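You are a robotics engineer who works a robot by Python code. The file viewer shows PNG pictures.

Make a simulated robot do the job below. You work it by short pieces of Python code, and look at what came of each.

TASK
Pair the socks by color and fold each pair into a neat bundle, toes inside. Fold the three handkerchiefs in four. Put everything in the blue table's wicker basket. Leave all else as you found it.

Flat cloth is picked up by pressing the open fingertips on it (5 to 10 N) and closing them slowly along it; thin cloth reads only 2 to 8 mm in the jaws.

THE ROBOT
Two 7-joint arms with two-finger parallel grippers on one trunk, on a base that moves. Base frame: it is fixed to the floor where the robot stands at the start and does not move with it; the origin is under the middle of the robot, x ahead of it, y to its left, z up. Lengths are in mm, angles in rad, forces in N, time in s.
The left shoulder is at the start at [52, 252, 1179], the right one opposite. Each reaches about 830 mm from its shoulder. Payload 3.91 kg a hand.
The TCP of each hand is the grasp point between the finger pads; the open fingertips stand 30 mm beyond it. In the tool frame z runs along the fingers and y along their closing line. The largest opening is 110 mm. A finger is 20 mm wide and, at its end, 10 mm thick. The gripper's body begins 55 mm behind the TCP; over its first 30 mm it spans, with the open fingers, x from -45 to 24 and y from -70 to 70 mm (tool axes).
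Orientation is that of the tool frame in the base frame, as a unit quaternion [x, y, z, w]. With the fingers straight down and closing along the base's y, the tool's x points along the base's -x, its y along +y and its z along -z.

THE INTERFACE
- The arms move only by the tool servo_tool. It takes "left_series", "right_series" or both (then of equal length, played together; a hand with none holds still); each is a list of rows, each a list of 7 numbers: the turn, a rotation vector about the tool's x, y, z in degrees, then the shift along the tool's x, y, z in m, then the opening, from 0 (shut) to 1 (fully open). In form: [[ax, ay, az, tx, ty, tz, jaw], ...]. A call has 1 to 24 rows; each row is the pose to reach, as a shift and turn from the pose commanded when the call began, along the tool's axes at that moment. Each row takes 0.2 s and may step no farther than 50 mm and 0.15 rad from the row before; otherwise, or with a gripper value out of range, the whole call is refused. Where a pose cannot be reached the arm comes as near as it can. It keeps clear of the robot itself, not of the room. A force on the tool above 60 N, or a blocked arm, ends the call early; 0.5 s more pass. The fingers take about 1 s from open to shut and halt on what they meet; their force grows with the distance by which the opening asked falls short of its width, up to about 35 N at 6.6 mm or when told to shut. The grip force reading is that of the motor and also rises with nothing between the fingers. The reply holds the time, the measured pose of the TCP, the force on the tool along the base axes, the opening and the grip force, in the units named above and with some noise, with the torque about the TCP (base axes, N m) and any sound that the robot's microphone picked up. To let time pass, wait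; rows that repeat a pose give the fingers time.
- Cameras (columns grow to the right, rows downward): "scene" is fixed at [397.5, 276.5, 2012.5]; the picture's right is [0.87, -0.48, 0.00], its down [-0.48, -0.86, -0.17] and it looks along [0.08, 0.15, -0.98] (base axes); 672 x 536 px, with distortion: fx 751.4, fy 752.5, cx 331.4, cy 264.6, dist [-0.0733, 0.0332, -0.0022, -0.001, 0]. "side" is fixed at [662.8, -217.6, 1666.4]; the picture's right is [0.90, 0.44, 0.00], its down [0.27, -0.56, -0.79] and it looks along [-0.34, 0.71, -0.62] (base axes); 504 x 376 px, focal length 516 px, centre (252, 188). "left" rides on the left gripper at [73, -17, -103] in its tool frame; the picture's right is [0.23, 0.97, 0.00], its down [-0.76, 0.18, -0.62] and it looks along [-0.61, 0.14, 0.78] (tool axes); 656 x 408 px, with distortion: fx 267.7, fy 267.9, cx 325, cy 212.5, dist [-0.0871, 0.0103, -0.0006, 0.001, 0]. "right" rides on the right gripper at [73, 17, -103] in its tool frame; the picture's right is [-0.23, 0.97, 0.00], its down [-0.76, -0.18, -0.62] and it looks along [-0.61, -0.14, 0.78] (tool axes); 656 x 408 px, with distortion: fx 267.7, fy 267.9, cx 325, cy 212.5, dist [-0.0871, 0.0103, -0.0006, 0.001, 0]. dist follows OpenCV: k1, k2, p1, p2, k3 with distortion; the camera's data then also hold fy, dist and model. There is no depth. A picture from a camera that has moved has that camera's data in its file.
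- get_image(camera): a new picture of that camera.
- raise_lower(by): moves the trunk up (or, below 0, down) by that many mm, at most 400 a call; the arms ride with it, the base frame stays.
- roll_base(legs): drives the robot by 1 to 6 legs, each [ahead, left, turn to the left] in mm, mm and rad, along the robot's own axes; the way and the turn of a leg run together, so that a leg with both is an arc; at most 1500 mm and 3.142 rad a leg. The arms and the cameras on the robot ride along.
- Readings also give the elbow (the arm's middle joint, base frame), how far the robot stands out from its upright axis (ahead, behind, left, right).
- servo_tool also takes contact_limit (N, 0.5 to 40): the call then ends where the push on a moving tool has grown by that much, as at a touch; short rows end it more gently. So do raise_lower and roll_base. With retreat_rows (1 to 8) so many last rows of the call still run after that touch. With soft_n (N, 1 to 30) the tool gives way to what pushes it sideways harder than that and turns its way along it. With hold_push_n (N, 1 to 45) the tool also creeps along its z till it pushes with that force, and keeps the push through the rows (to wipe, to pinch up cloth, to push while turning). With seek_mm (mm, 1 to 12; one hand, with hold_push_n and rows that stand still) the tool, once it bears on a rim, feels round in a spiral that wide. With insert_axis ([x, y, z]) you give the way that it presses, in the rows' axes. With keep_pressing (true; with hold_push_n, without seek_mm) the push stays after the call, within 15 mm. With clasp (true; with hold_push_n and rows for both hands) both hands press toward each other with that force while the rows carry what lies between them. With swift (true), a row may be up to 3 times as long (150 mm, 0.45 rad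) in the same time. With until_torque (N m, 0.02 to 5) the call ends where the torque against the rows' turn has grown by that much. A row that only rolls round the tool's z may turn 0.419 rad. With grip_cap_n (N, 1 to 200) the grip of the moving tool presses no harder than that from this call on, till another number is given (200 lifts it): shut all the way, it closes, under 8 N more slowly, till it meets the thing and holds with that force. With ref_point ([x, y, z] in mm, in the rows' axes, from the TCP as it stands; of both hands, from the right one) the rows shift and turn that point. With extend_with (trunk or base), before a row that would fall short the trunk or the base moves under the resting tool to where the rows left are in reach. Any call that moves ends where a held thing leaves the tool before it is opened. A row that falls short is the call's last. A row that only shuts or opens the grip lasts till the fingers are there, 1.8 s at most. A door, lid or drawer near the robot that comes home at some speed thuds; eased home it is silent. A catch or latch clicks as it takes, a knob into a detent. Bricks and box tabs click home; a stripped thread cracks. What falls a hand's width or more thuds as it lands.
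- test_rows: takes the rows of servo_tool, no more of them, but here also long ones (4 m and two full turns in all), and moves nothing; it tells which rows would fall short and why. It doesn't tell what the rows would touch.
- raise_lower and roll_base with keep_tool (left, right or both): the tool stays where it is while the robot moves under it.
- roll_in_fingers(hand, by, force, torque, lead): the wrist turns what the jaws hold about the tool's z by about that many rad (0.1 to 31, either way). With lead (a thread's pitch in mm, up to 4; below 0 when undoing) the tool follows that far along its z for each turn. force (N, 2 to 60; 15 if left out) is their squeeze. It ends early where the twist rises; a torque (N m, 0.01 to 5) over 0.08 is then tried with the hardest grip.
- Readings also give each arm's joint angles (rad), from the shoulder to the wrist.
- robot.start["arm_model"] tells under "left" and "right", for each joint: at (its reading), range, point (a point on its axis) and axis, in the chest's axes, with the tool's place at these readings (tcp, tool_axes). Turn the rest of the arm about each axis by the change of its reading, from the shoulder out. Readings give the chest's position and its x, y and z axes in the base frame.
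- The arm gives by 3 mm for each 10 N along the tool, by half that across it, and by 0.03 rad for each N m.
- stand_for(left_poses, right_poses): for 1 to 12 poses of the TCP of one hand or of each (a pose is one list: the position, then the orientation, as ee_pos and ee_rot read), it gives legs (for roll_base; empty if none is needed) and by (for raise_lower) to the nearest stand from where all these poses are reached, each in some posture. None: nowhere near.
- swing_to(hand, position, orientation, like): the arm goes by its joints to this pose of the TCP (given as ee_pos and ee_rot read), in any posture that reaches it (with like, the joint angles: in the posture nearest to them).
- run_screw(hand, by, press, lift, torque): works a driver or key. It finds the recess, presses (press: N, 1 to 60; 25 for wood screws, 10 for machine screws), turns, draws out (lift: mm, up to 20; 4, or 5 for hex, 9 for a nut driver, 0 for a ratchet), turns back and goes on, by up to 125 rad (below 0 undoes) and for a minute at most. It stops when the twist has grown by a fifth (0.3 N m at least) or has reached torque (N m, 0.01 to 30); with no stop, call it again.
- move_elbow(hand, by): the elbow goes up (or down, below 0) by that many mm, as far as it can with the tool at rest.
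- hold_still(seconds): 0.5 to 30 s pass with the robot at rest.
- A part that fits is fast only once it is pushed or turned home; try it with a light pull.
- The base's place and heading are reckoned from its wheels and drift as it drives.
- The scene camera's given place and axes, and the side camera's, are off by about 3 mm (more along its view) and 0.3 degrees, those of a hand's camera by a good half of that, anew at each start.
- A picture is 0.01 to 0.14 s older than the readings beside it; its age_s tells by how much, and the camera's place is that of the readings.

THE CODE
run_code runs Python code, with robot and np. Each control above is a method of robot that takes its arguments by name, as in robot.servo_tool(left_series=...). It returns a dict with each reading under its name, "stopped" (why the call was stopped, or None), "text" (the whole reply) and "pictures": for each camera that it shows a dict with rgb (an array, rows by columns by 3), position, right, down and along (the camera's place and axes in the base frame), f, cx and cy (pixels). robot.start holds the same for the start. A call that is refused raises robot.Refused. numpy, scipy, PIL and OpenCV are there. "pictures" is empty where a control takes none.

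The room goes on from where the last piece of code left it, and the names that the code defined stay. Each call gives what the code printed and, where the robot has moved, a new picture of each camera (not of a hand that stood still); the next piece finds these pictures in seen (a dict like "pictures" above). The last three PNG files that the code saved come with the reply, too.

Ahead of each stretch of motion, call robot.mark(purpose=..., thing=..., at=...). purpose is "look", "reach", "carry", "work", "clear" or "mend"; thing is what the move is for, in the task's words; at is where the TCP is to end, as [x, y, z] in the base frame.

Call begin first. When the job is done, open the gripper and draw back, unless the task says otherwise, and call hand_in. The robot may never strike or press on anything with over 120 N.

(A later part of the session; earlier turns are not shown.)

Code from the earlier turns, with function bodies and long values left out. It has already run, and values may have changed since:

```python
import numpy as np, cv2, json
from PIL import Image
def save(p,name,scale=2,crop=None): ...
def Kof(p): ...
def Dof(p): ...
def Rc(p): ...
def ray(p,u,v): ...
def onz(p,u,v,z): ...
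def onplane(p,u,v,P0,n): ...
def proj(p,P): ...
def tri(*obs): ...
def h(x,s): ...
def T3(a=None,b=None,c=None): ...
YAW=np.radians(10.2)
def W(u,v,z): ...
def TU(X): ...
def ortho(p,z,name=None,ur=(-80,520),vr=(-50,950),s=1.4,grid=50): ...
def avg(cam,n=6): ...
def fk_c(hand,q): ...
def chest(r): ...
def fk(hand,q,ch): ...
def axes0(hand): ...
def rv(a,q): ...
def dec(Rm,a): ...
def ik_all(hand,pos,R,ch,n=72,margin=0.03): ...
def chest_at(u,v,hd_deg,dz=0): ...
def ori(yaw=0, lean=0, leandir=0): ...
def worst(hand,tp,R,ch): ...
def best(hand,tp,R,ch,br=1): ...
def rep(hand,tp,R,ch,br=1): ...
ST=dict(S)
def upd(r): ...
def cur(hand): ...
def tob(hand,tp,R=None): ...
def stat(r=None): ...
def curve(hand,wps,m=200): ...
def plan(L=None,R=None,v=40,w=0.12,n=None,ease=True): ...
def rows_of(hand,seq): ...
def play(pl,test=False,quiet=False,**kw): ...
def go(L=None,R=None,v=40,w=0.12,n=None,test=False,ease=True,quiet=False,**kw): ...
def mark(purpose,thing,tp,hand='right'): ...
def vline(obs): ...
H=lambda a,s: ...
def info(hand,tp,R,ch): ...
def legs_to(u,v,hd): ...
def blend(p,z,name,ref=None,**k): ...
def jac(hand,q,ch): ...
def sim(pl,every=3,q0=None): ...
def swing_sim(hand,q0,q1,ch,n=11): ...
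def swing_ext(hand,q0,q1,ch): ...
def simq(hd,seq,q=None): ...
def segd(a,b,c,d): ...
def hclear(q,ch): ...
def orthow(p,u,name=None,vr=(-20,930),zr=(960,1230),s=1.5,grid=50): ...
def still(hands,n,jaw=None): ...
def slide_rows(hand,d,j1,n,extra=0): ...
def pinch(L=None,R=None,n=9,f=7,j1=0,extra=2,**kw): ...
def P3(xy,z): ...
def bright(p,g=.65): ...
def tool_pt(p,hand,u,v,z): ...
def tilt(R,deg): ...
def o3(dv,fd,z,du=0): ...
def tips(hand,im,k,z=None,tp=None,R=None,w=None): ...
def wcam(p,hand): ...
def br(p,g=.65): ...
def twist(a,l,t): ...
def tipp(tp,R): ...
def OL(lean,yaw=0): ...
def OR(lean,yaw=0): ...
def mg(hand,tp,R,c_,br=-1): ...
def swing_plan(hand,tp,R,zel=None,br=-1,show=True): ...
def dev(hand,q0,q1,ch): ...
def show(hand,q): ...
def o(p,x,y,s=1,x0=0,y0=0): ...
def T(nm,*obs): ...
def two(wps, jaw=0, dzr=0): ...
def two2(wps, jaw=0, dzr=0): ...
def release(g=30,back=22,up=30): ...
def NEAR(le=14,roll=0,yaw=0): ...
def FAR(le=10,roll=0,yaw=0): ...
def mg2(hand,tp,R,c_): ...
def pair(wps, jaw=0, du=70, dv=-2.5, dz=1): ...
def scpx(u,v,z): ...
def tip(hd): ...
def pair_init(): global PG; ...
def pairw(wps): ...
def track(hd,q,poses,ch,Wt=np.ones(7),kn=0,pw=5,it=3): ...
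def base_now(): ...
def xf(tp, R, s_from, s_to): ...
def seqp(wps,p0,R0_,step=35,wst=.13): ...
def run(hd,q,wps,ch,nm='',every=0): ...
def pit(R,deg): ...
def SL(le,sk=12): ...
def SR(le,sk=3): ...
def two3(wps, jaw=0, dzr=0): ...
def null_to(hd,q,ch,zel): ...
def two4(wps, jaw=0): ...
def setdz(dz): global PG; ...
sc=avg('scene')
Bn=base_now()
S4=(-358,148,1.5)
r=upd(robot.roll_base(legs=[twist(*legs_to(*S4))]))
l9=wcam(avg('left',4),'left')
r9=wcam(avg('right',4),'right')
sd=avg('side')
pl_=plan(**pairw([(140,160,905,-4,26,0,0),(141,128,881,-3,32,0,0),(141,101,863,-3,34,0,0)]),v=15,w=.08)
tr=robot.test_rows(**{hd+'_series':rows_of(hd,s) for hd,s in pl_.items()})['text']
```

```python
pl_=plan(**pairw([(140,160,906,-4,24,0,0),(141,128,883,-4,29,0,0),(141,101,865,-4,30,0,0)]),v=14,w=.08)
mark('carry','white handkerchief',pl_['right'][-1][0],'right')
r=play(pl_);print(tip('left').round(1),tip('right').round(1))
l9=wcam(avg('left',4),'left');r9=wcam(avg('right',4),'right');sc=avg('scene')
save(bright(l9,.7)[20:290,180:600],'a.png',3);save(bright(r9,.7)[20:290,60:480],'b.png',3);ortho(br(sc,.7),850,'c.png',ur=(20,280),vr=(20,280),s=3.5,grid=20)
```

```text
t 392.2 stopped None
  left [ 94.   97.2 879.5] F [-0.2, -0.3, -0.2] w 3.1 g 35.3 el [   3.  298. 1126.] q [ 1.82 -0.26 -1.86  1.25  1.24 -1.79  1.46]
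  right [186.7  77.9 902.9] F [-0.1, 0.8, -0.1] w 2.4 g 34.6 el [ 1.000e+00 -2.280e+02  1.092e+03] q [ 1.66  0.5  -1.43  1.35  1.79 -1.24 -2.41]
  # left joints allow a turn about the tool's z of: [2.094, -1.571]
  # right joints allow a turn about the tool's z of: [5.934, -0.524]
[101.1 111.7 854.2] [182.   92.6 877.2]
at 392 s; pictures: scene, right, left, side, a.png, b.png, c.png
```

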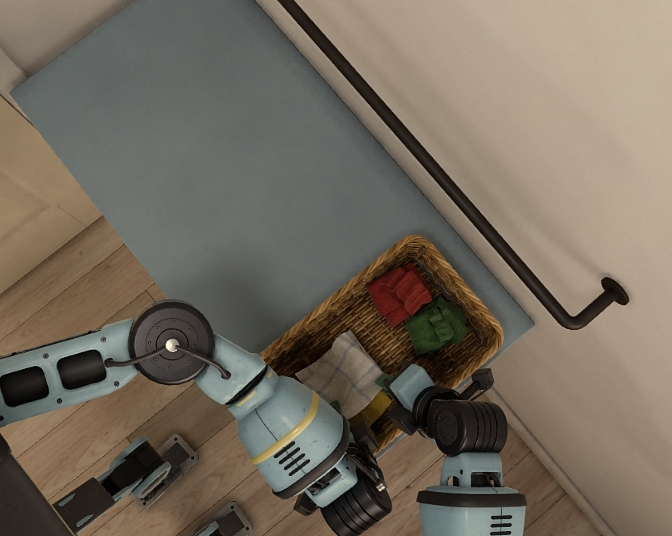

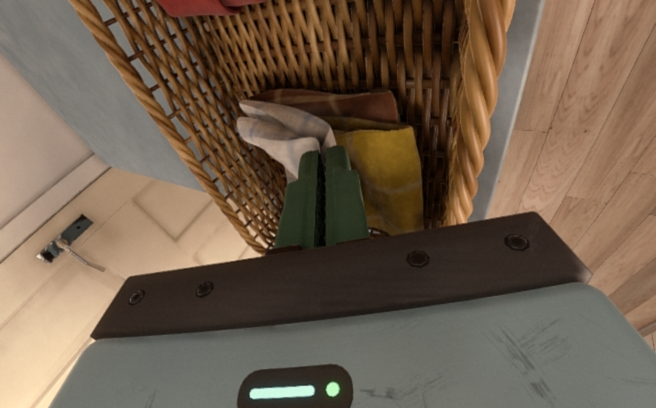

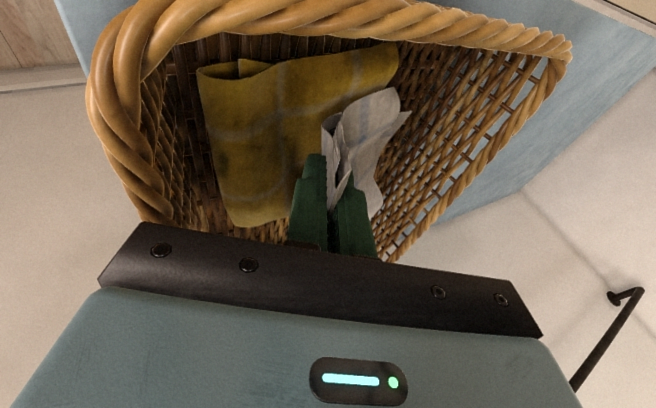

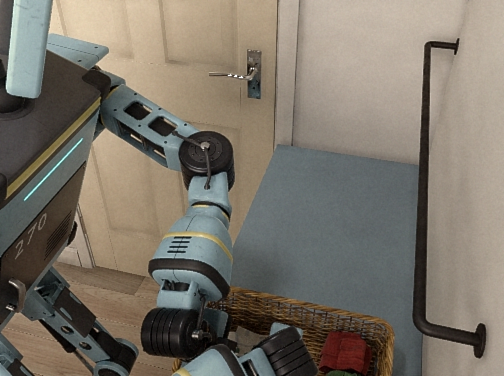

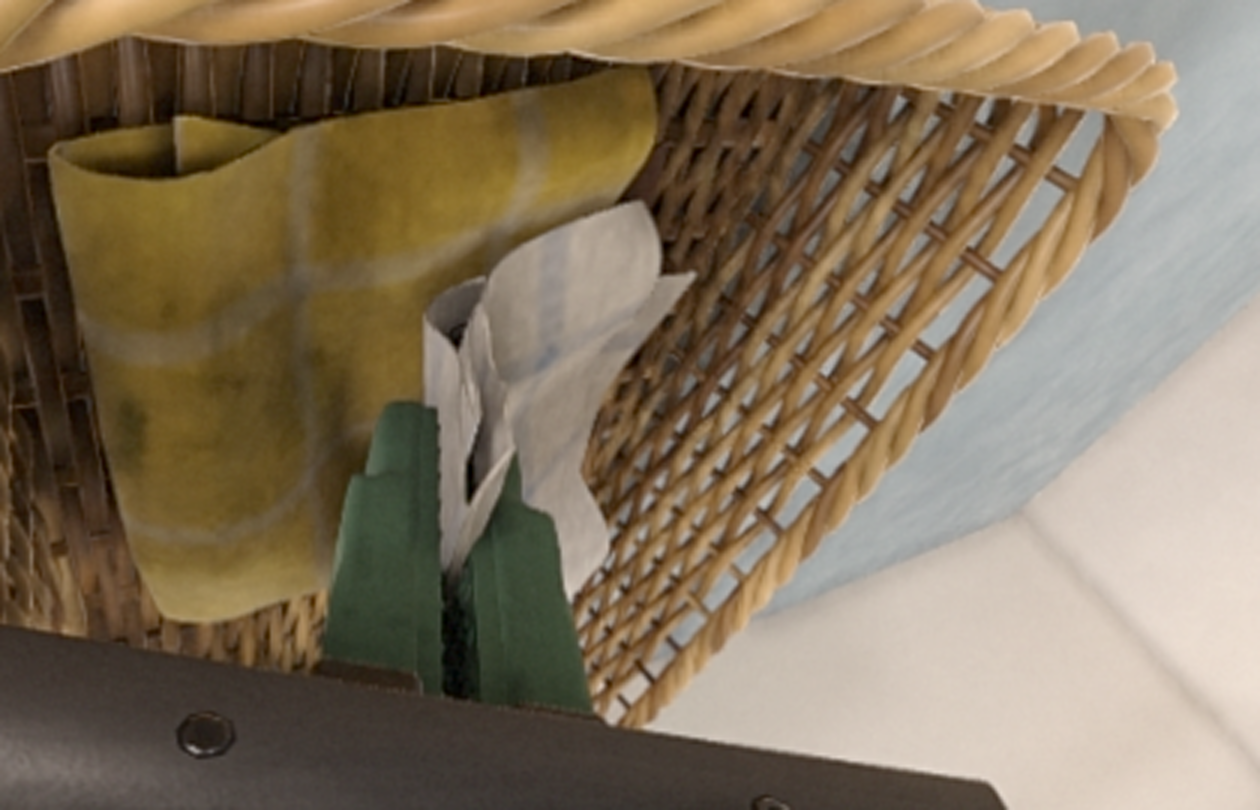

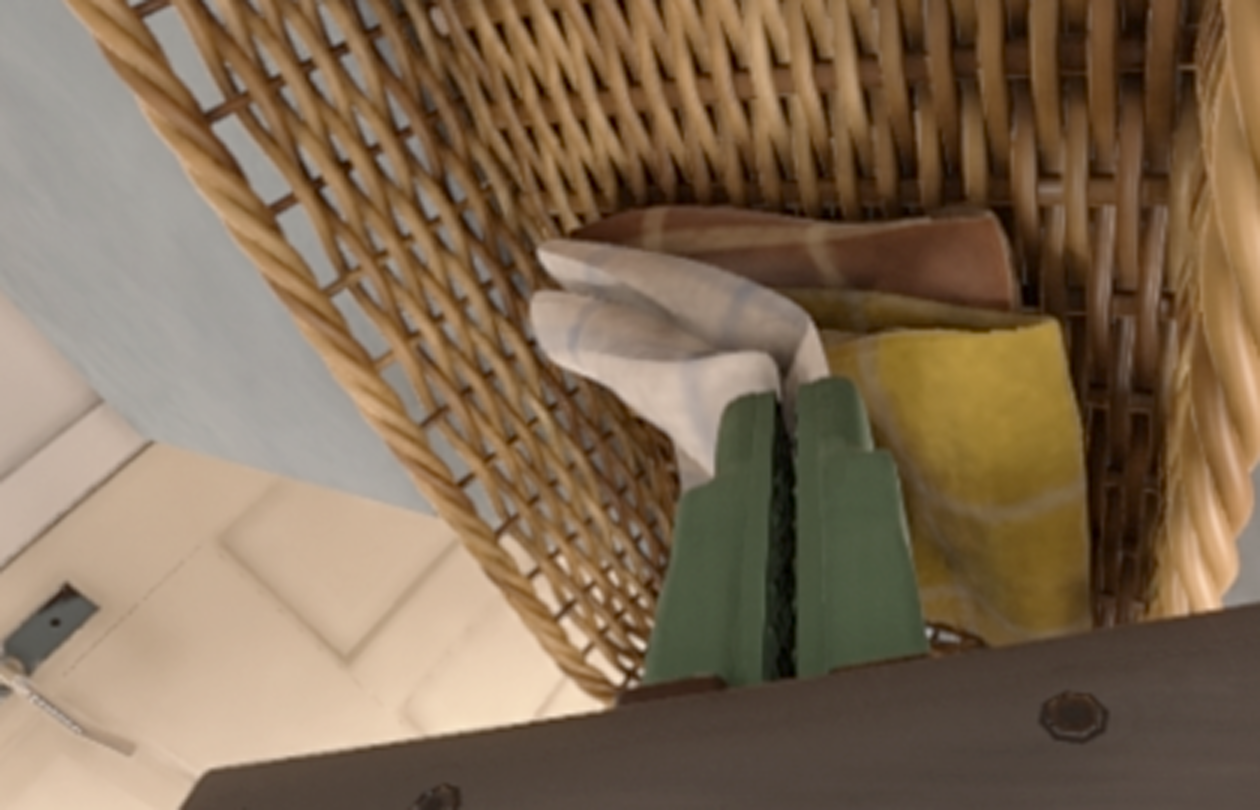

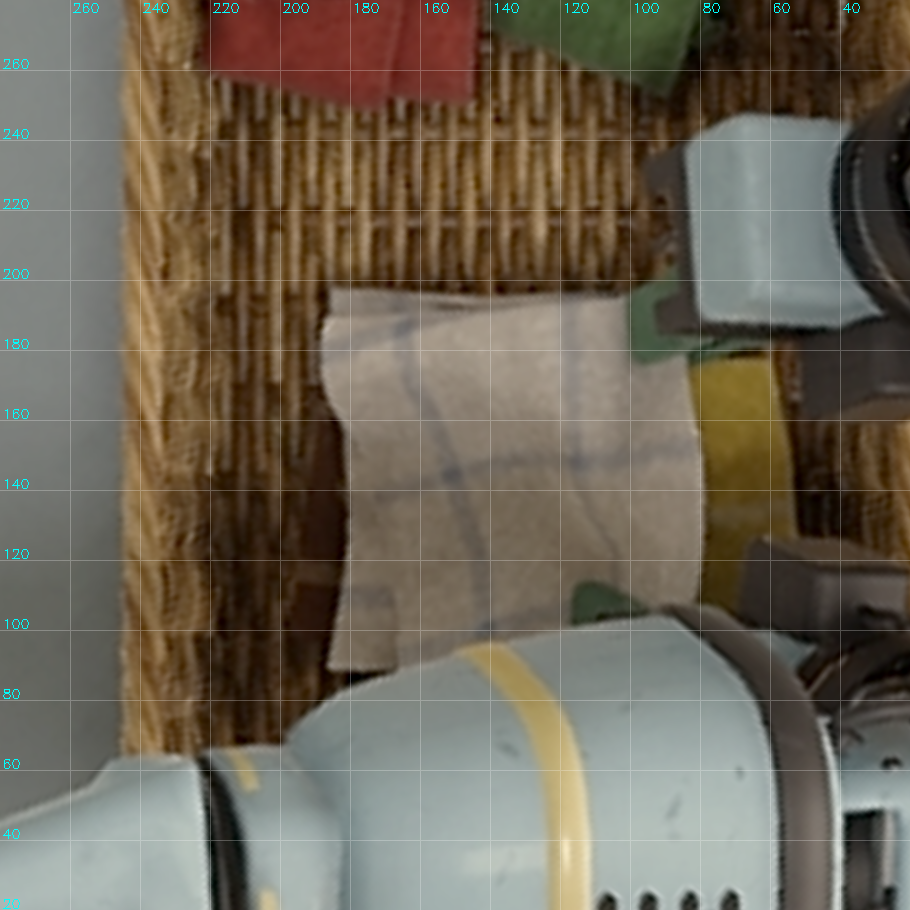

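```python
pl_=plan(**pairw([(141,90,865,-4,30,26,0),(141,74,872,-4,29,28,0),(141,66,893,-3,22,30,2),(141,78,945,0,6,34,14)]),v=12,w=.08,n=12);play(pl_,test=True)
for hd in('left',):
    for p,R,j in pl_[hd][::2]: print('outer tip',TU(W(*p)+R@np.array([10,-(j/2+10),30])).round(),'body',TU(W(*p)+R@np.array([24,-70,-55])).round())
mark('clear','white handkerchief',pl_['right'][-1][0],'right')
r=play(pl_);print(tip('left').round(1),tip('right').round(1))
l9=wcam(avg('left',4),'left');r9=wcam(avg('right',4),'right');sc=avg('scene')
save(bright(l9,.7)[20:290,160:580],'a.png',3);save(bright(r9,.7)[20:290,80:500],'b.png',3);ortho(br(sc,.7),850,'c.png',ur=(20,280),vr=(20,280),s=3.5,grid=20)
```

```text
12 rows: every row is in reach
outer tip [ 92.  93. 844.] body [ 58.   7. 886.]
outer tip [ 92.  65. 846.] body [ 58. -14. 893.]
outer tip [ 91.  52. 865.] body [ 58. -21. 920.]
outer tip [ 90.  48. 886.] body [ 59. -20. 948.]
outer tip [ 88.  47. 906.] body [ 58. -14. 975.]
outer tip [ 86.  51. 924.] body [ 57.  -4. 998.]
t 396.1 stopped None
  left [ 87.7  75.5 962.2] F [0.1, -0.2, -0.4] w 32.2 g 0.1 el [  18.  362. 1128.] q [ 1.8  -0.06 -1.5   1.54  1.2  -1.76  1.58]
  right [195.   73.3 986.7] F [-0.4, 0.3, 0.1] w 32.4 g 0.0 el [  31. -174. 1168.] q [ 1.92  0.34 -1.53  1.25  1.74 -1.62 -2.26]
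  # left joints allow a turn about the tool's z of: [4.538, -1.571]
  # right joints allow a turn about the tool's z of: [5.411, -0.698]
[ 93.8  78.7 933. ] [189.3  76.3 957.4]
at 396 s; pictures: scene, right, left, side, a.png, b.png, c.png
```

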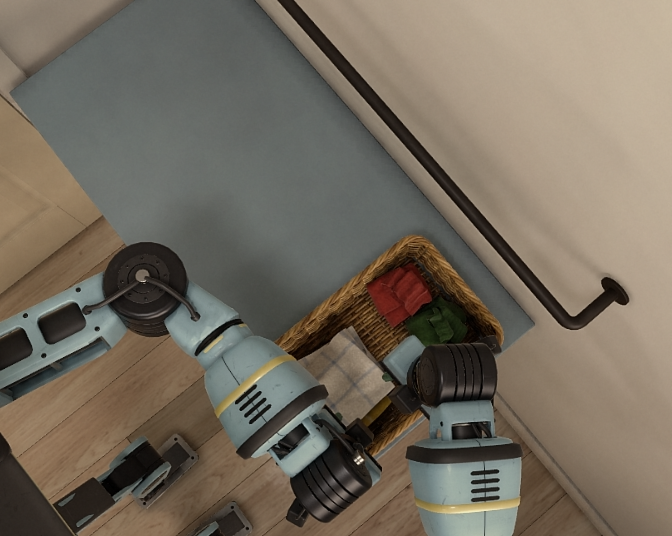

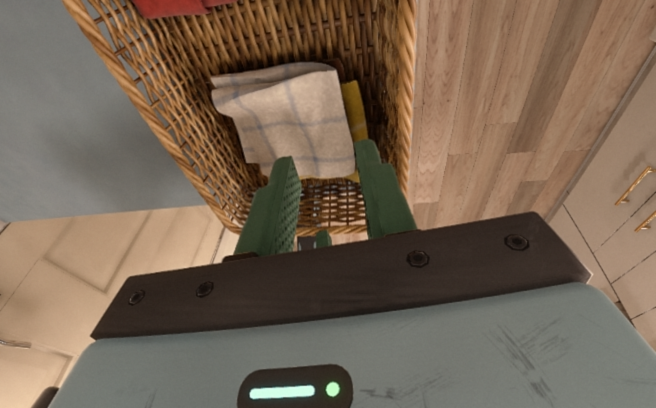

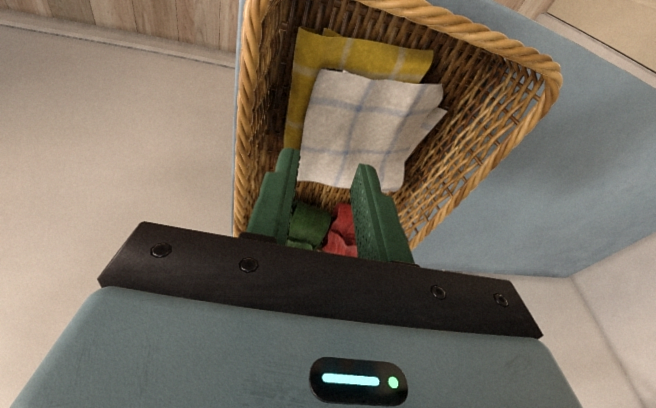

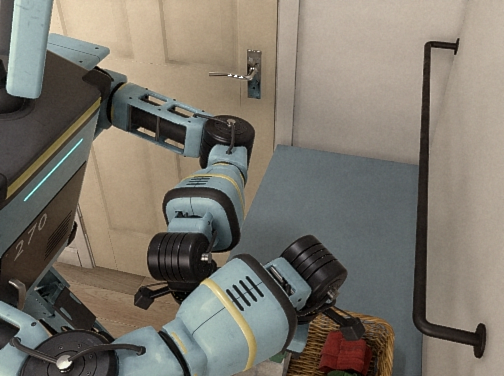

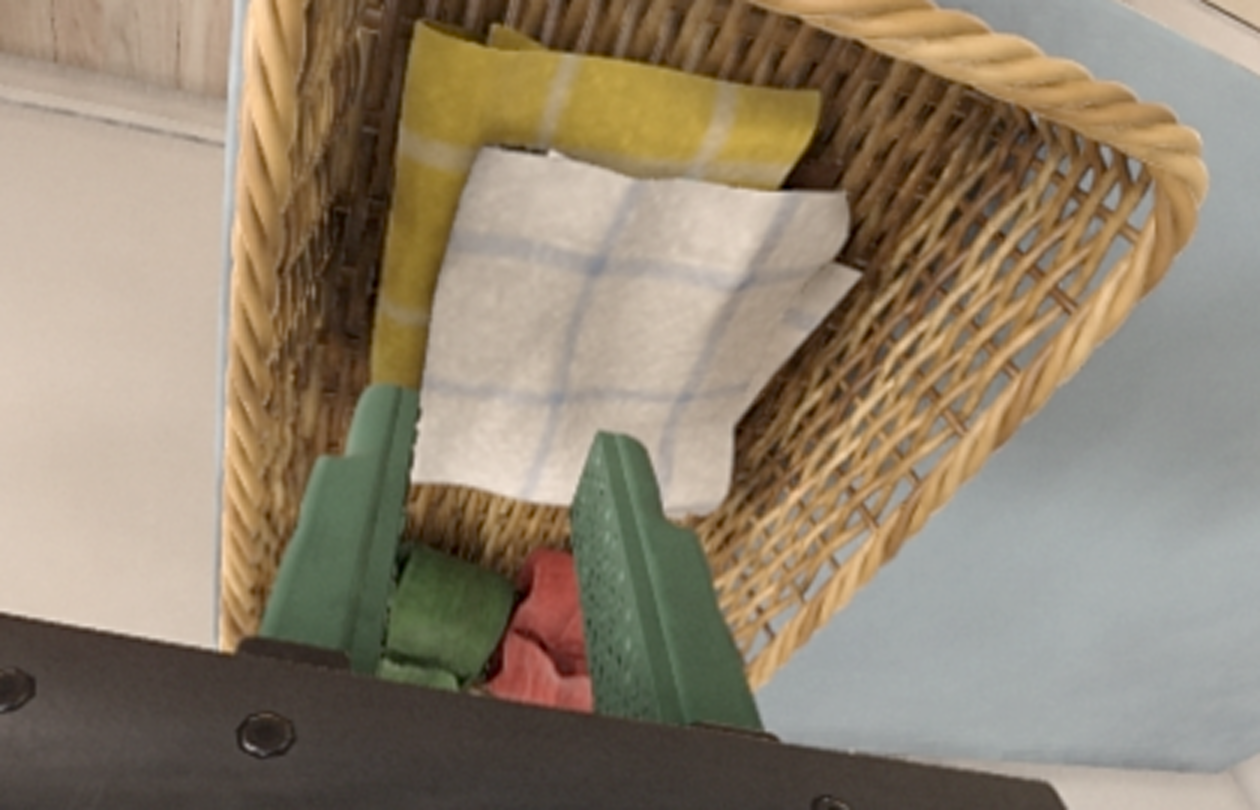

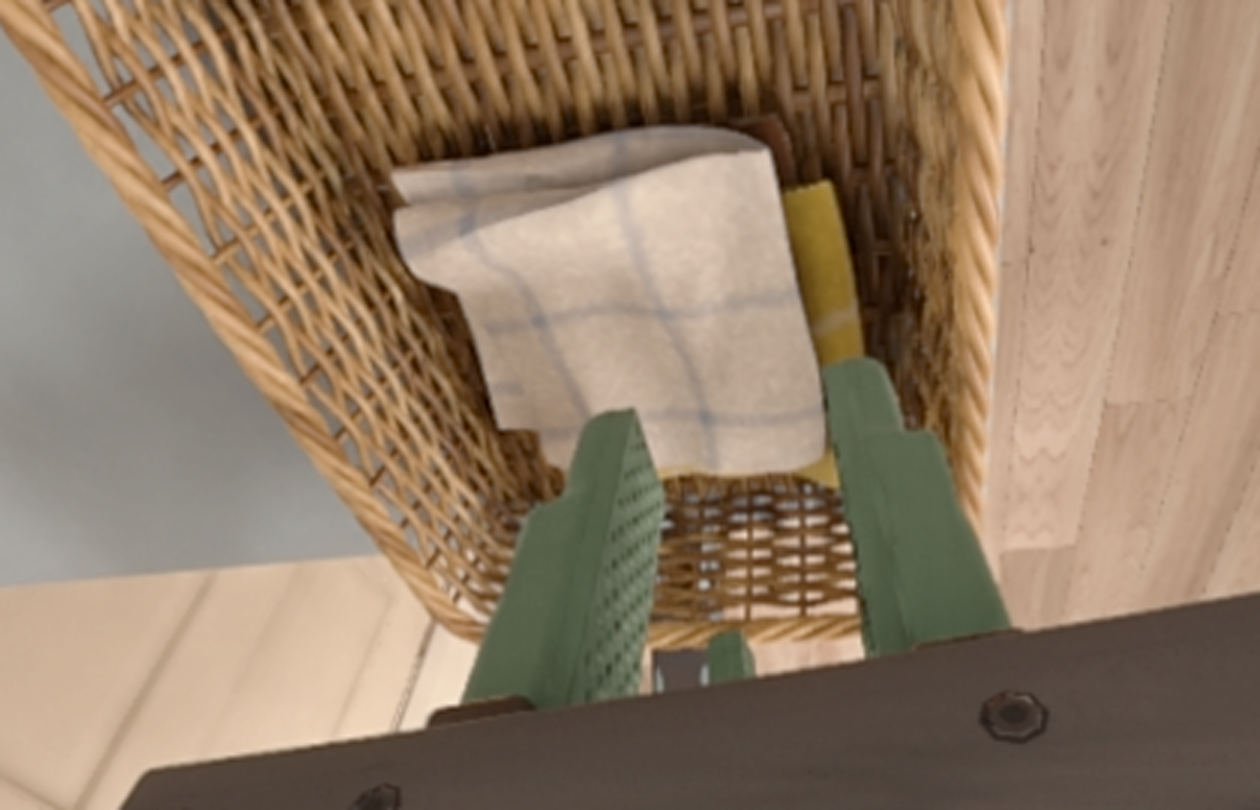

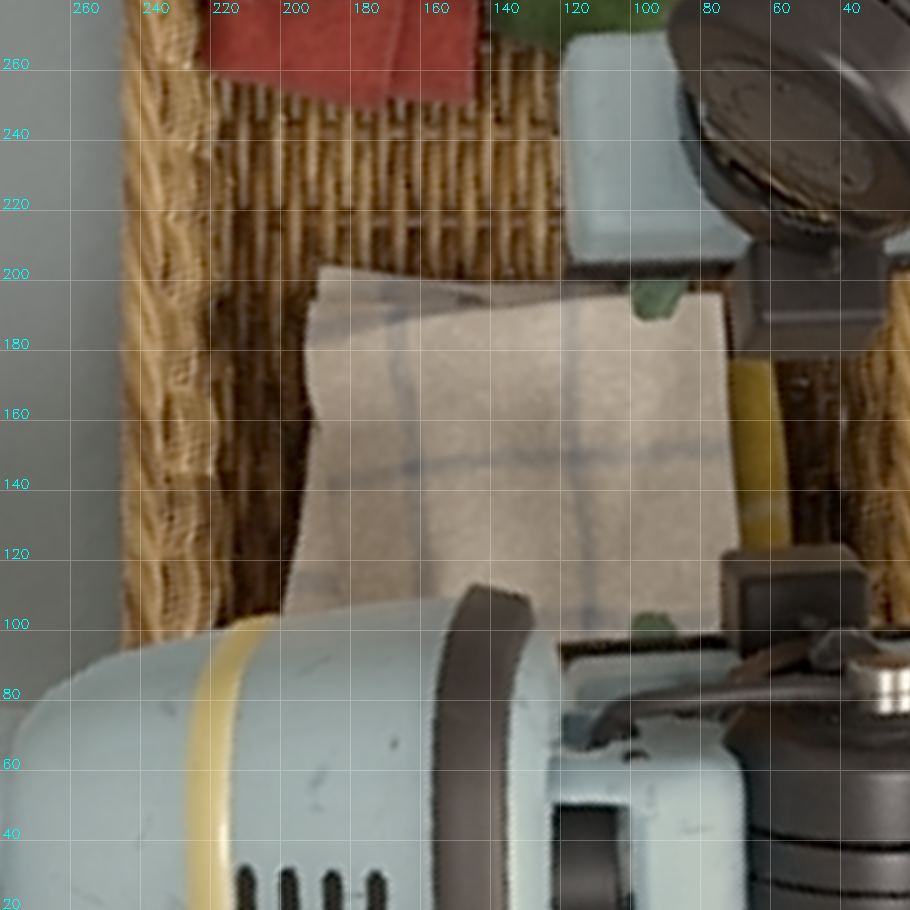

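```python
L_=lambda x,y:o(l9,x,y,3,160,20);R_=lambda x,y:o(r9,x,y,3,80,20)
T('inner-left corner',L_(862,271),R_(498,428));T('cross1',L_(553,399),R_(668,312));T('cross2',L_(688,393),R_(540,321));T('cross3',L_(596,265),R_(706,420));T('apex far',L_(413,482),R_(770,151))
for z in(835,845): print(z,'outer-left',TU(onz(*L_(847,192),z)).round(),'apex near',TU(onz(*L_(482,147),z)).round())
kk=dict(ur=(30,230),vr=(30,230),s=3.2,grid=20)
Image.fromarray(np.hstack([ortho(br(l9,.7),846,None,**kk),ortho(br(r9,.7),846,None,**kk)])).save('a.png')
```

```text
inner-left corner [ 92.4 207.6 815.5] [0.7, 0.7]
cross1 [149.9 116.9 839.5] [2.0, 2.0]
cross2 [145.3 166.8 826.4] [1.6, 1.6]
cross3 [102.6 113.7 838.1] [1.8, 1.8]
apex far [196.6  78.2 840. ] [4.3, 4.3]
835 outer-left [ 65. 176. 835.] apex near [ 81.  76. 835.]
845 outer-left [ 62. 170. 845.] apex near [ 77.  75. 845.]
at 396 s; pictures: a.png
```

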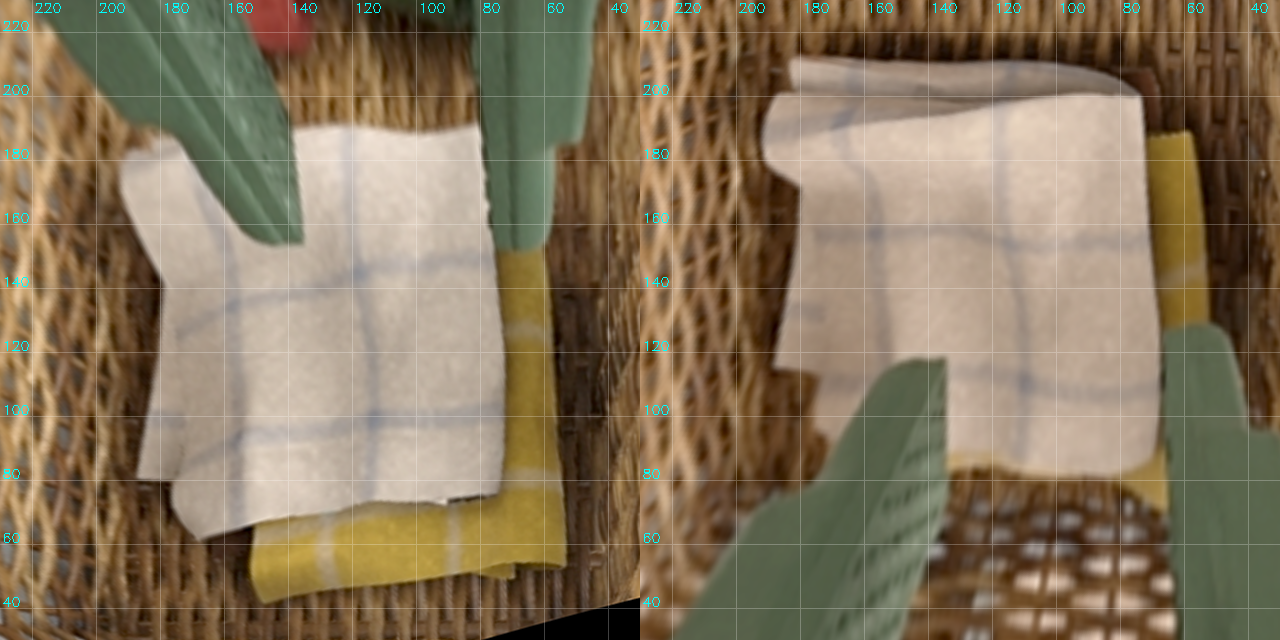

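```python
l9=wcam(avg('left',8),'left');save(bright(l9,.55)[15:135,280:460],'a.png',7)
RLf=ori(-35,15,0);RRf=ori(125,12,0)
L=[(tipp((70,170,975),ori(-12,13,0)),ori(-12,13,0),60),(tipp((-10,360,1000),RLf),RLf,90)]
R=[(tipp((165,10,990),ori(165,4,180)),ori(165,4,180),60),(tipp((30,-110,1000),RRf),RRf,90)]
pl_=plan(L=L,R=R,v=40,w=.12);play(pl_,test=True)
for hd in('left','right'): run(hd,ST[hd+'_joint angles'],[(p,R) for p,R,j in pl_[hd]],chest(ST))
print('start stand in table frame',TU(np.zeros(3)).round(),np.degrees(-YAW).round())
```

```text
11 rows: left hand would fall short: row 11 (row 11: joint 4 at its end (1 is at the shoulder); short by 10.0 mm and 0.017 rad; the last pose is in reach with the trunk moved by 50.0 mm; with extend_with the robot looks for a place from which the rows are in reach)
 left err 7 q [ 1.85  0.95 -1.31  2.51  1.41 -1.71  0.91] el [-100.  663. 1163.] vmax 663.0 zmin 1130.0 hc 238 J6min -1.76 J4 1.59 2.51
 right err 0 q [ 2.07  1.19 -1.55  2.42  1.49 -1.56 -0.92] el [-135. -394. 1196.] vmax -183.0 zmin 1171.0 hc  J6min -1.64 J4 1.3 2.42
start stand in table frame [-330.  -80.    0.] -10.0
at 396 s; pictures: scene, side, a.png
```

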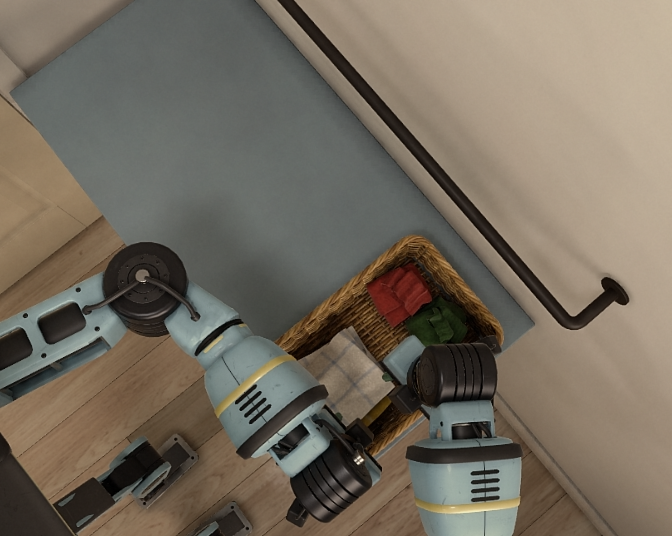

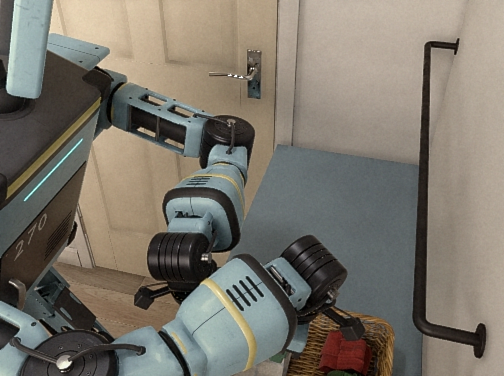

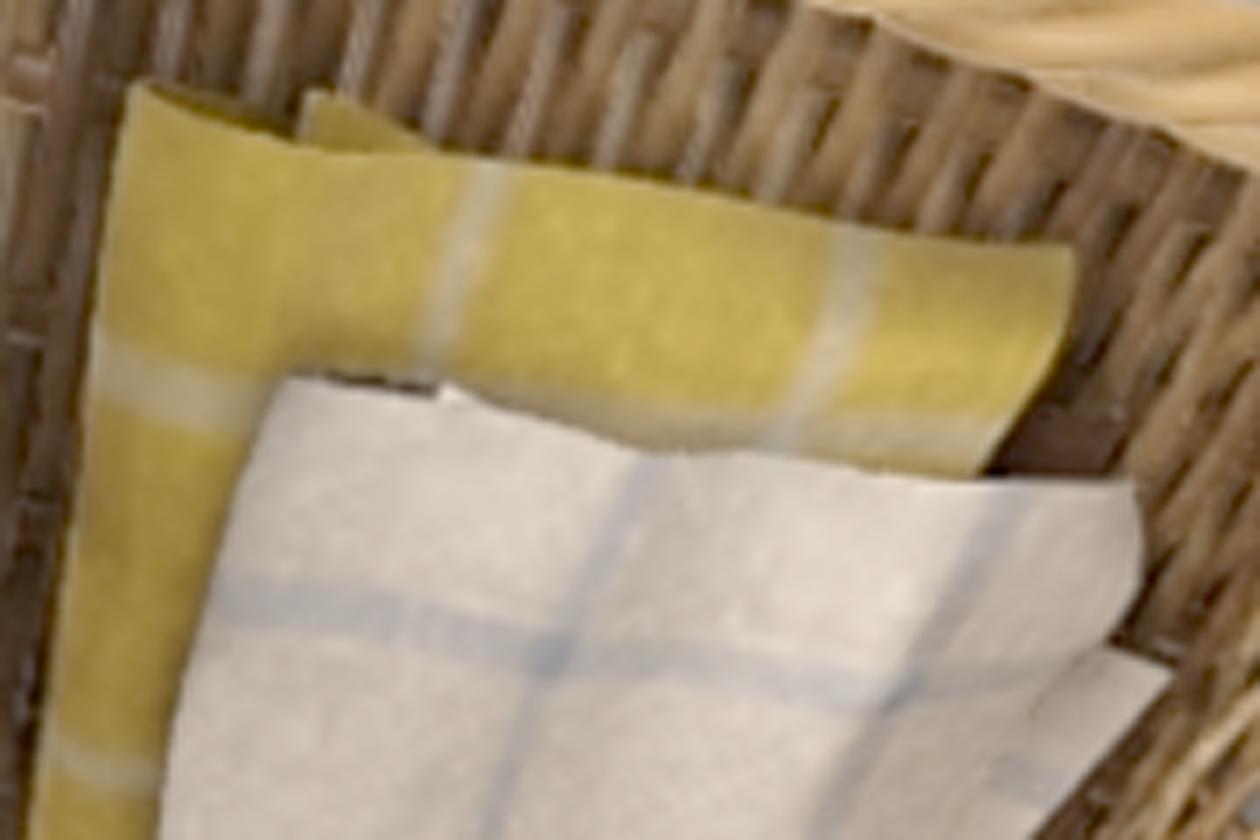

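```python
L=[(tipp((75,170,972),ori(-12,13,0)),ori(-12,13,0),65),(tipp((35,385,995),RLf),RLf,100)]
R=[(tipp((165,10,990),ori(165,4,180)),ori(165,4,180),65),(tipp((45,-110,1000),RRf),RRf,100)]
pl_=plan(L=L,R=R,v=40,w=.12)
tr=robot.test_rows(**{hd+'_series':rows_of(hd,s) for hd,s in pl_.items()})['text'];print(tr)
assert 'every row' in tr
mark('clear','white handkerchief',pl_['right'][-1][0],'right')
r=play(pl_)
sc=avg('scene',8);sd=avg('side',6)
ortho(br(sc,.7),835,'a.png',ur=(-10,410),vr=(-10,270),s=2.8,grid=0)
save(bright(sd,.8)[270:376,150:410],'b.png',5)
s0=robot.start['pictures']['scene']
Image.fromarray(np.hstack([bright(s0,.8),bright(sc,.8)])).save('c.png')
```

```text
every row is in reach
t 398.9 stopped None
  left [  28.2  385.2 1023.6] F [0.2, -0.6, -0.6] w 101.0 g 0.1 el [-118.  676. 1162.] q [ 1.84  1.02 -1.33  2.4   1.37 -1.65  0.71]
  right [  39.3 -109.7 1030.6] F [-0.6, -0.1, 0.2] w 100.8 g 0.0 el [-124. -387. 1198.] q [ 2.07  1.15 -1.56  2.35  1.49 -1.55 -0.95]
  # left joints allow a turn about the tool's z of: [3.665, -2.269]
  # right joints allow a turn about the tool's z of: [3.84, -1.92]
at 399 s; pictures: scene, right, left, side, a.png, b.png, c.png
```

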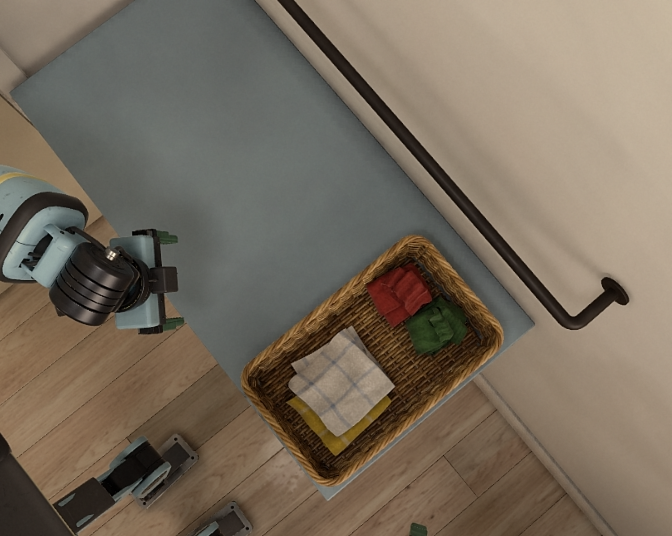

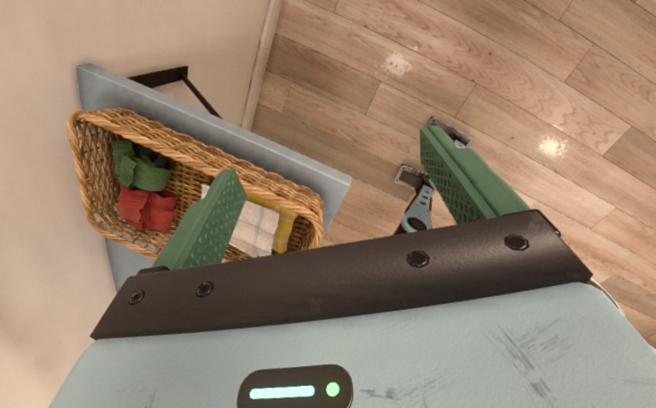

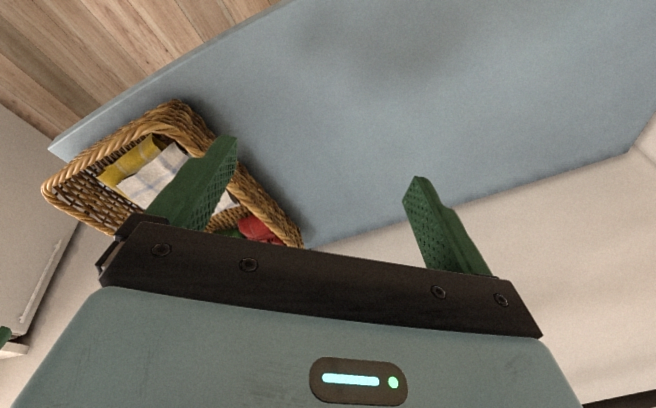

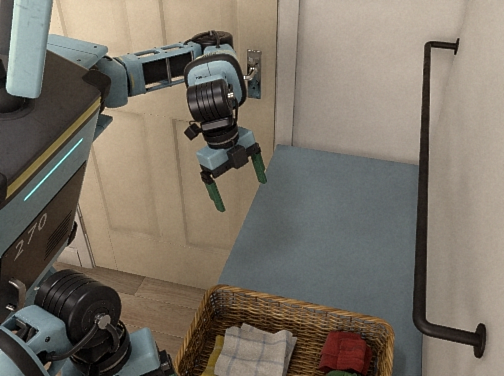

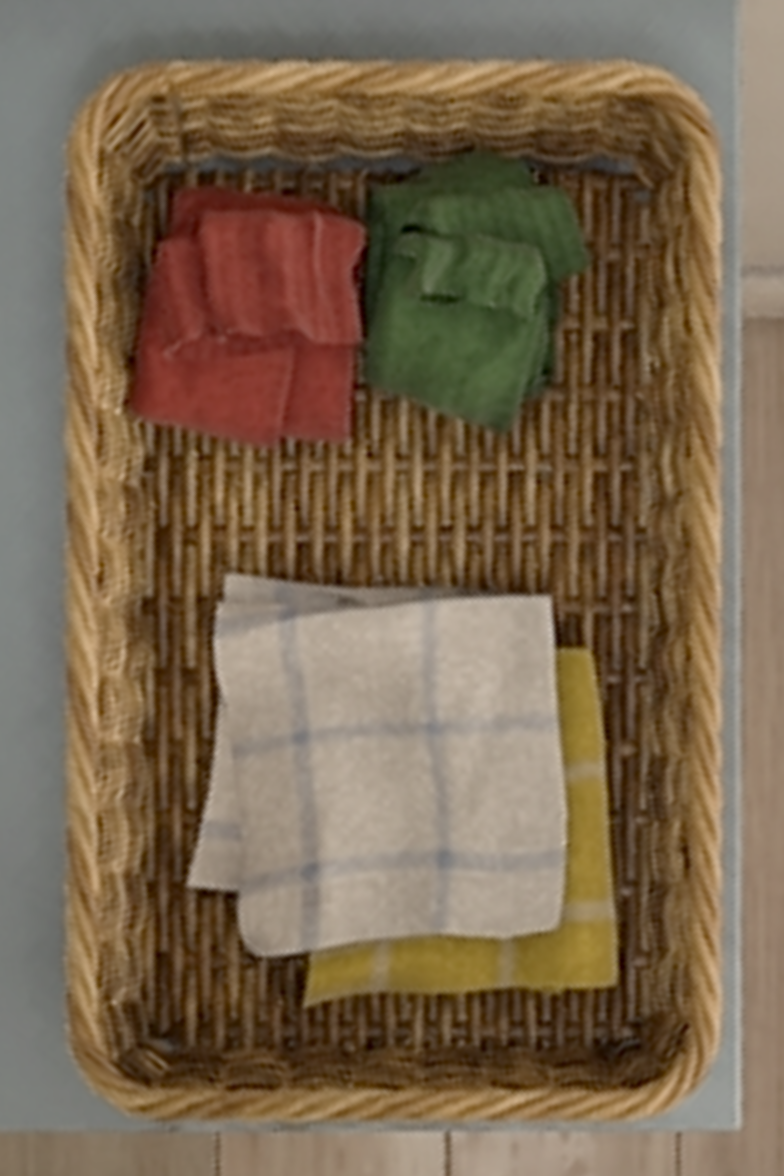

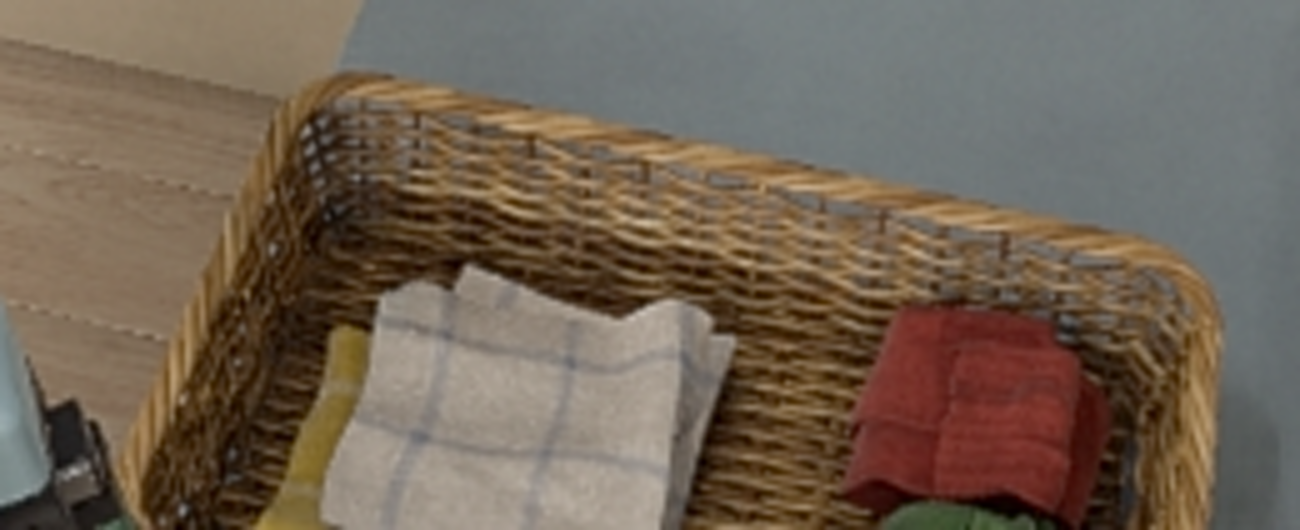

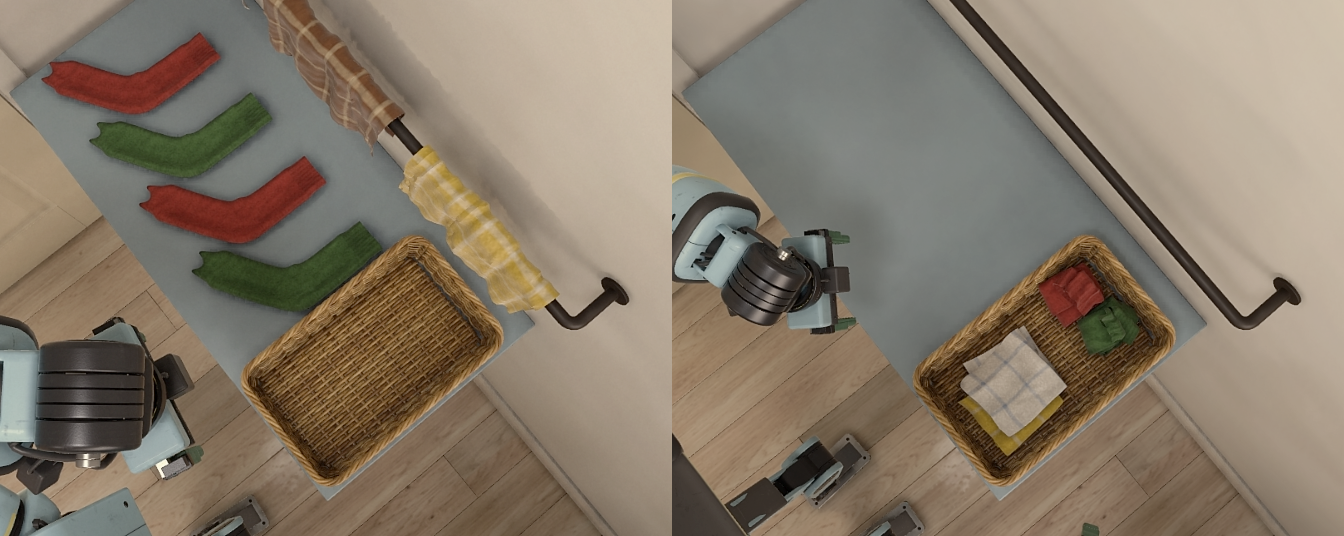

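Request:
hand_in()

```text
Handed in.
```

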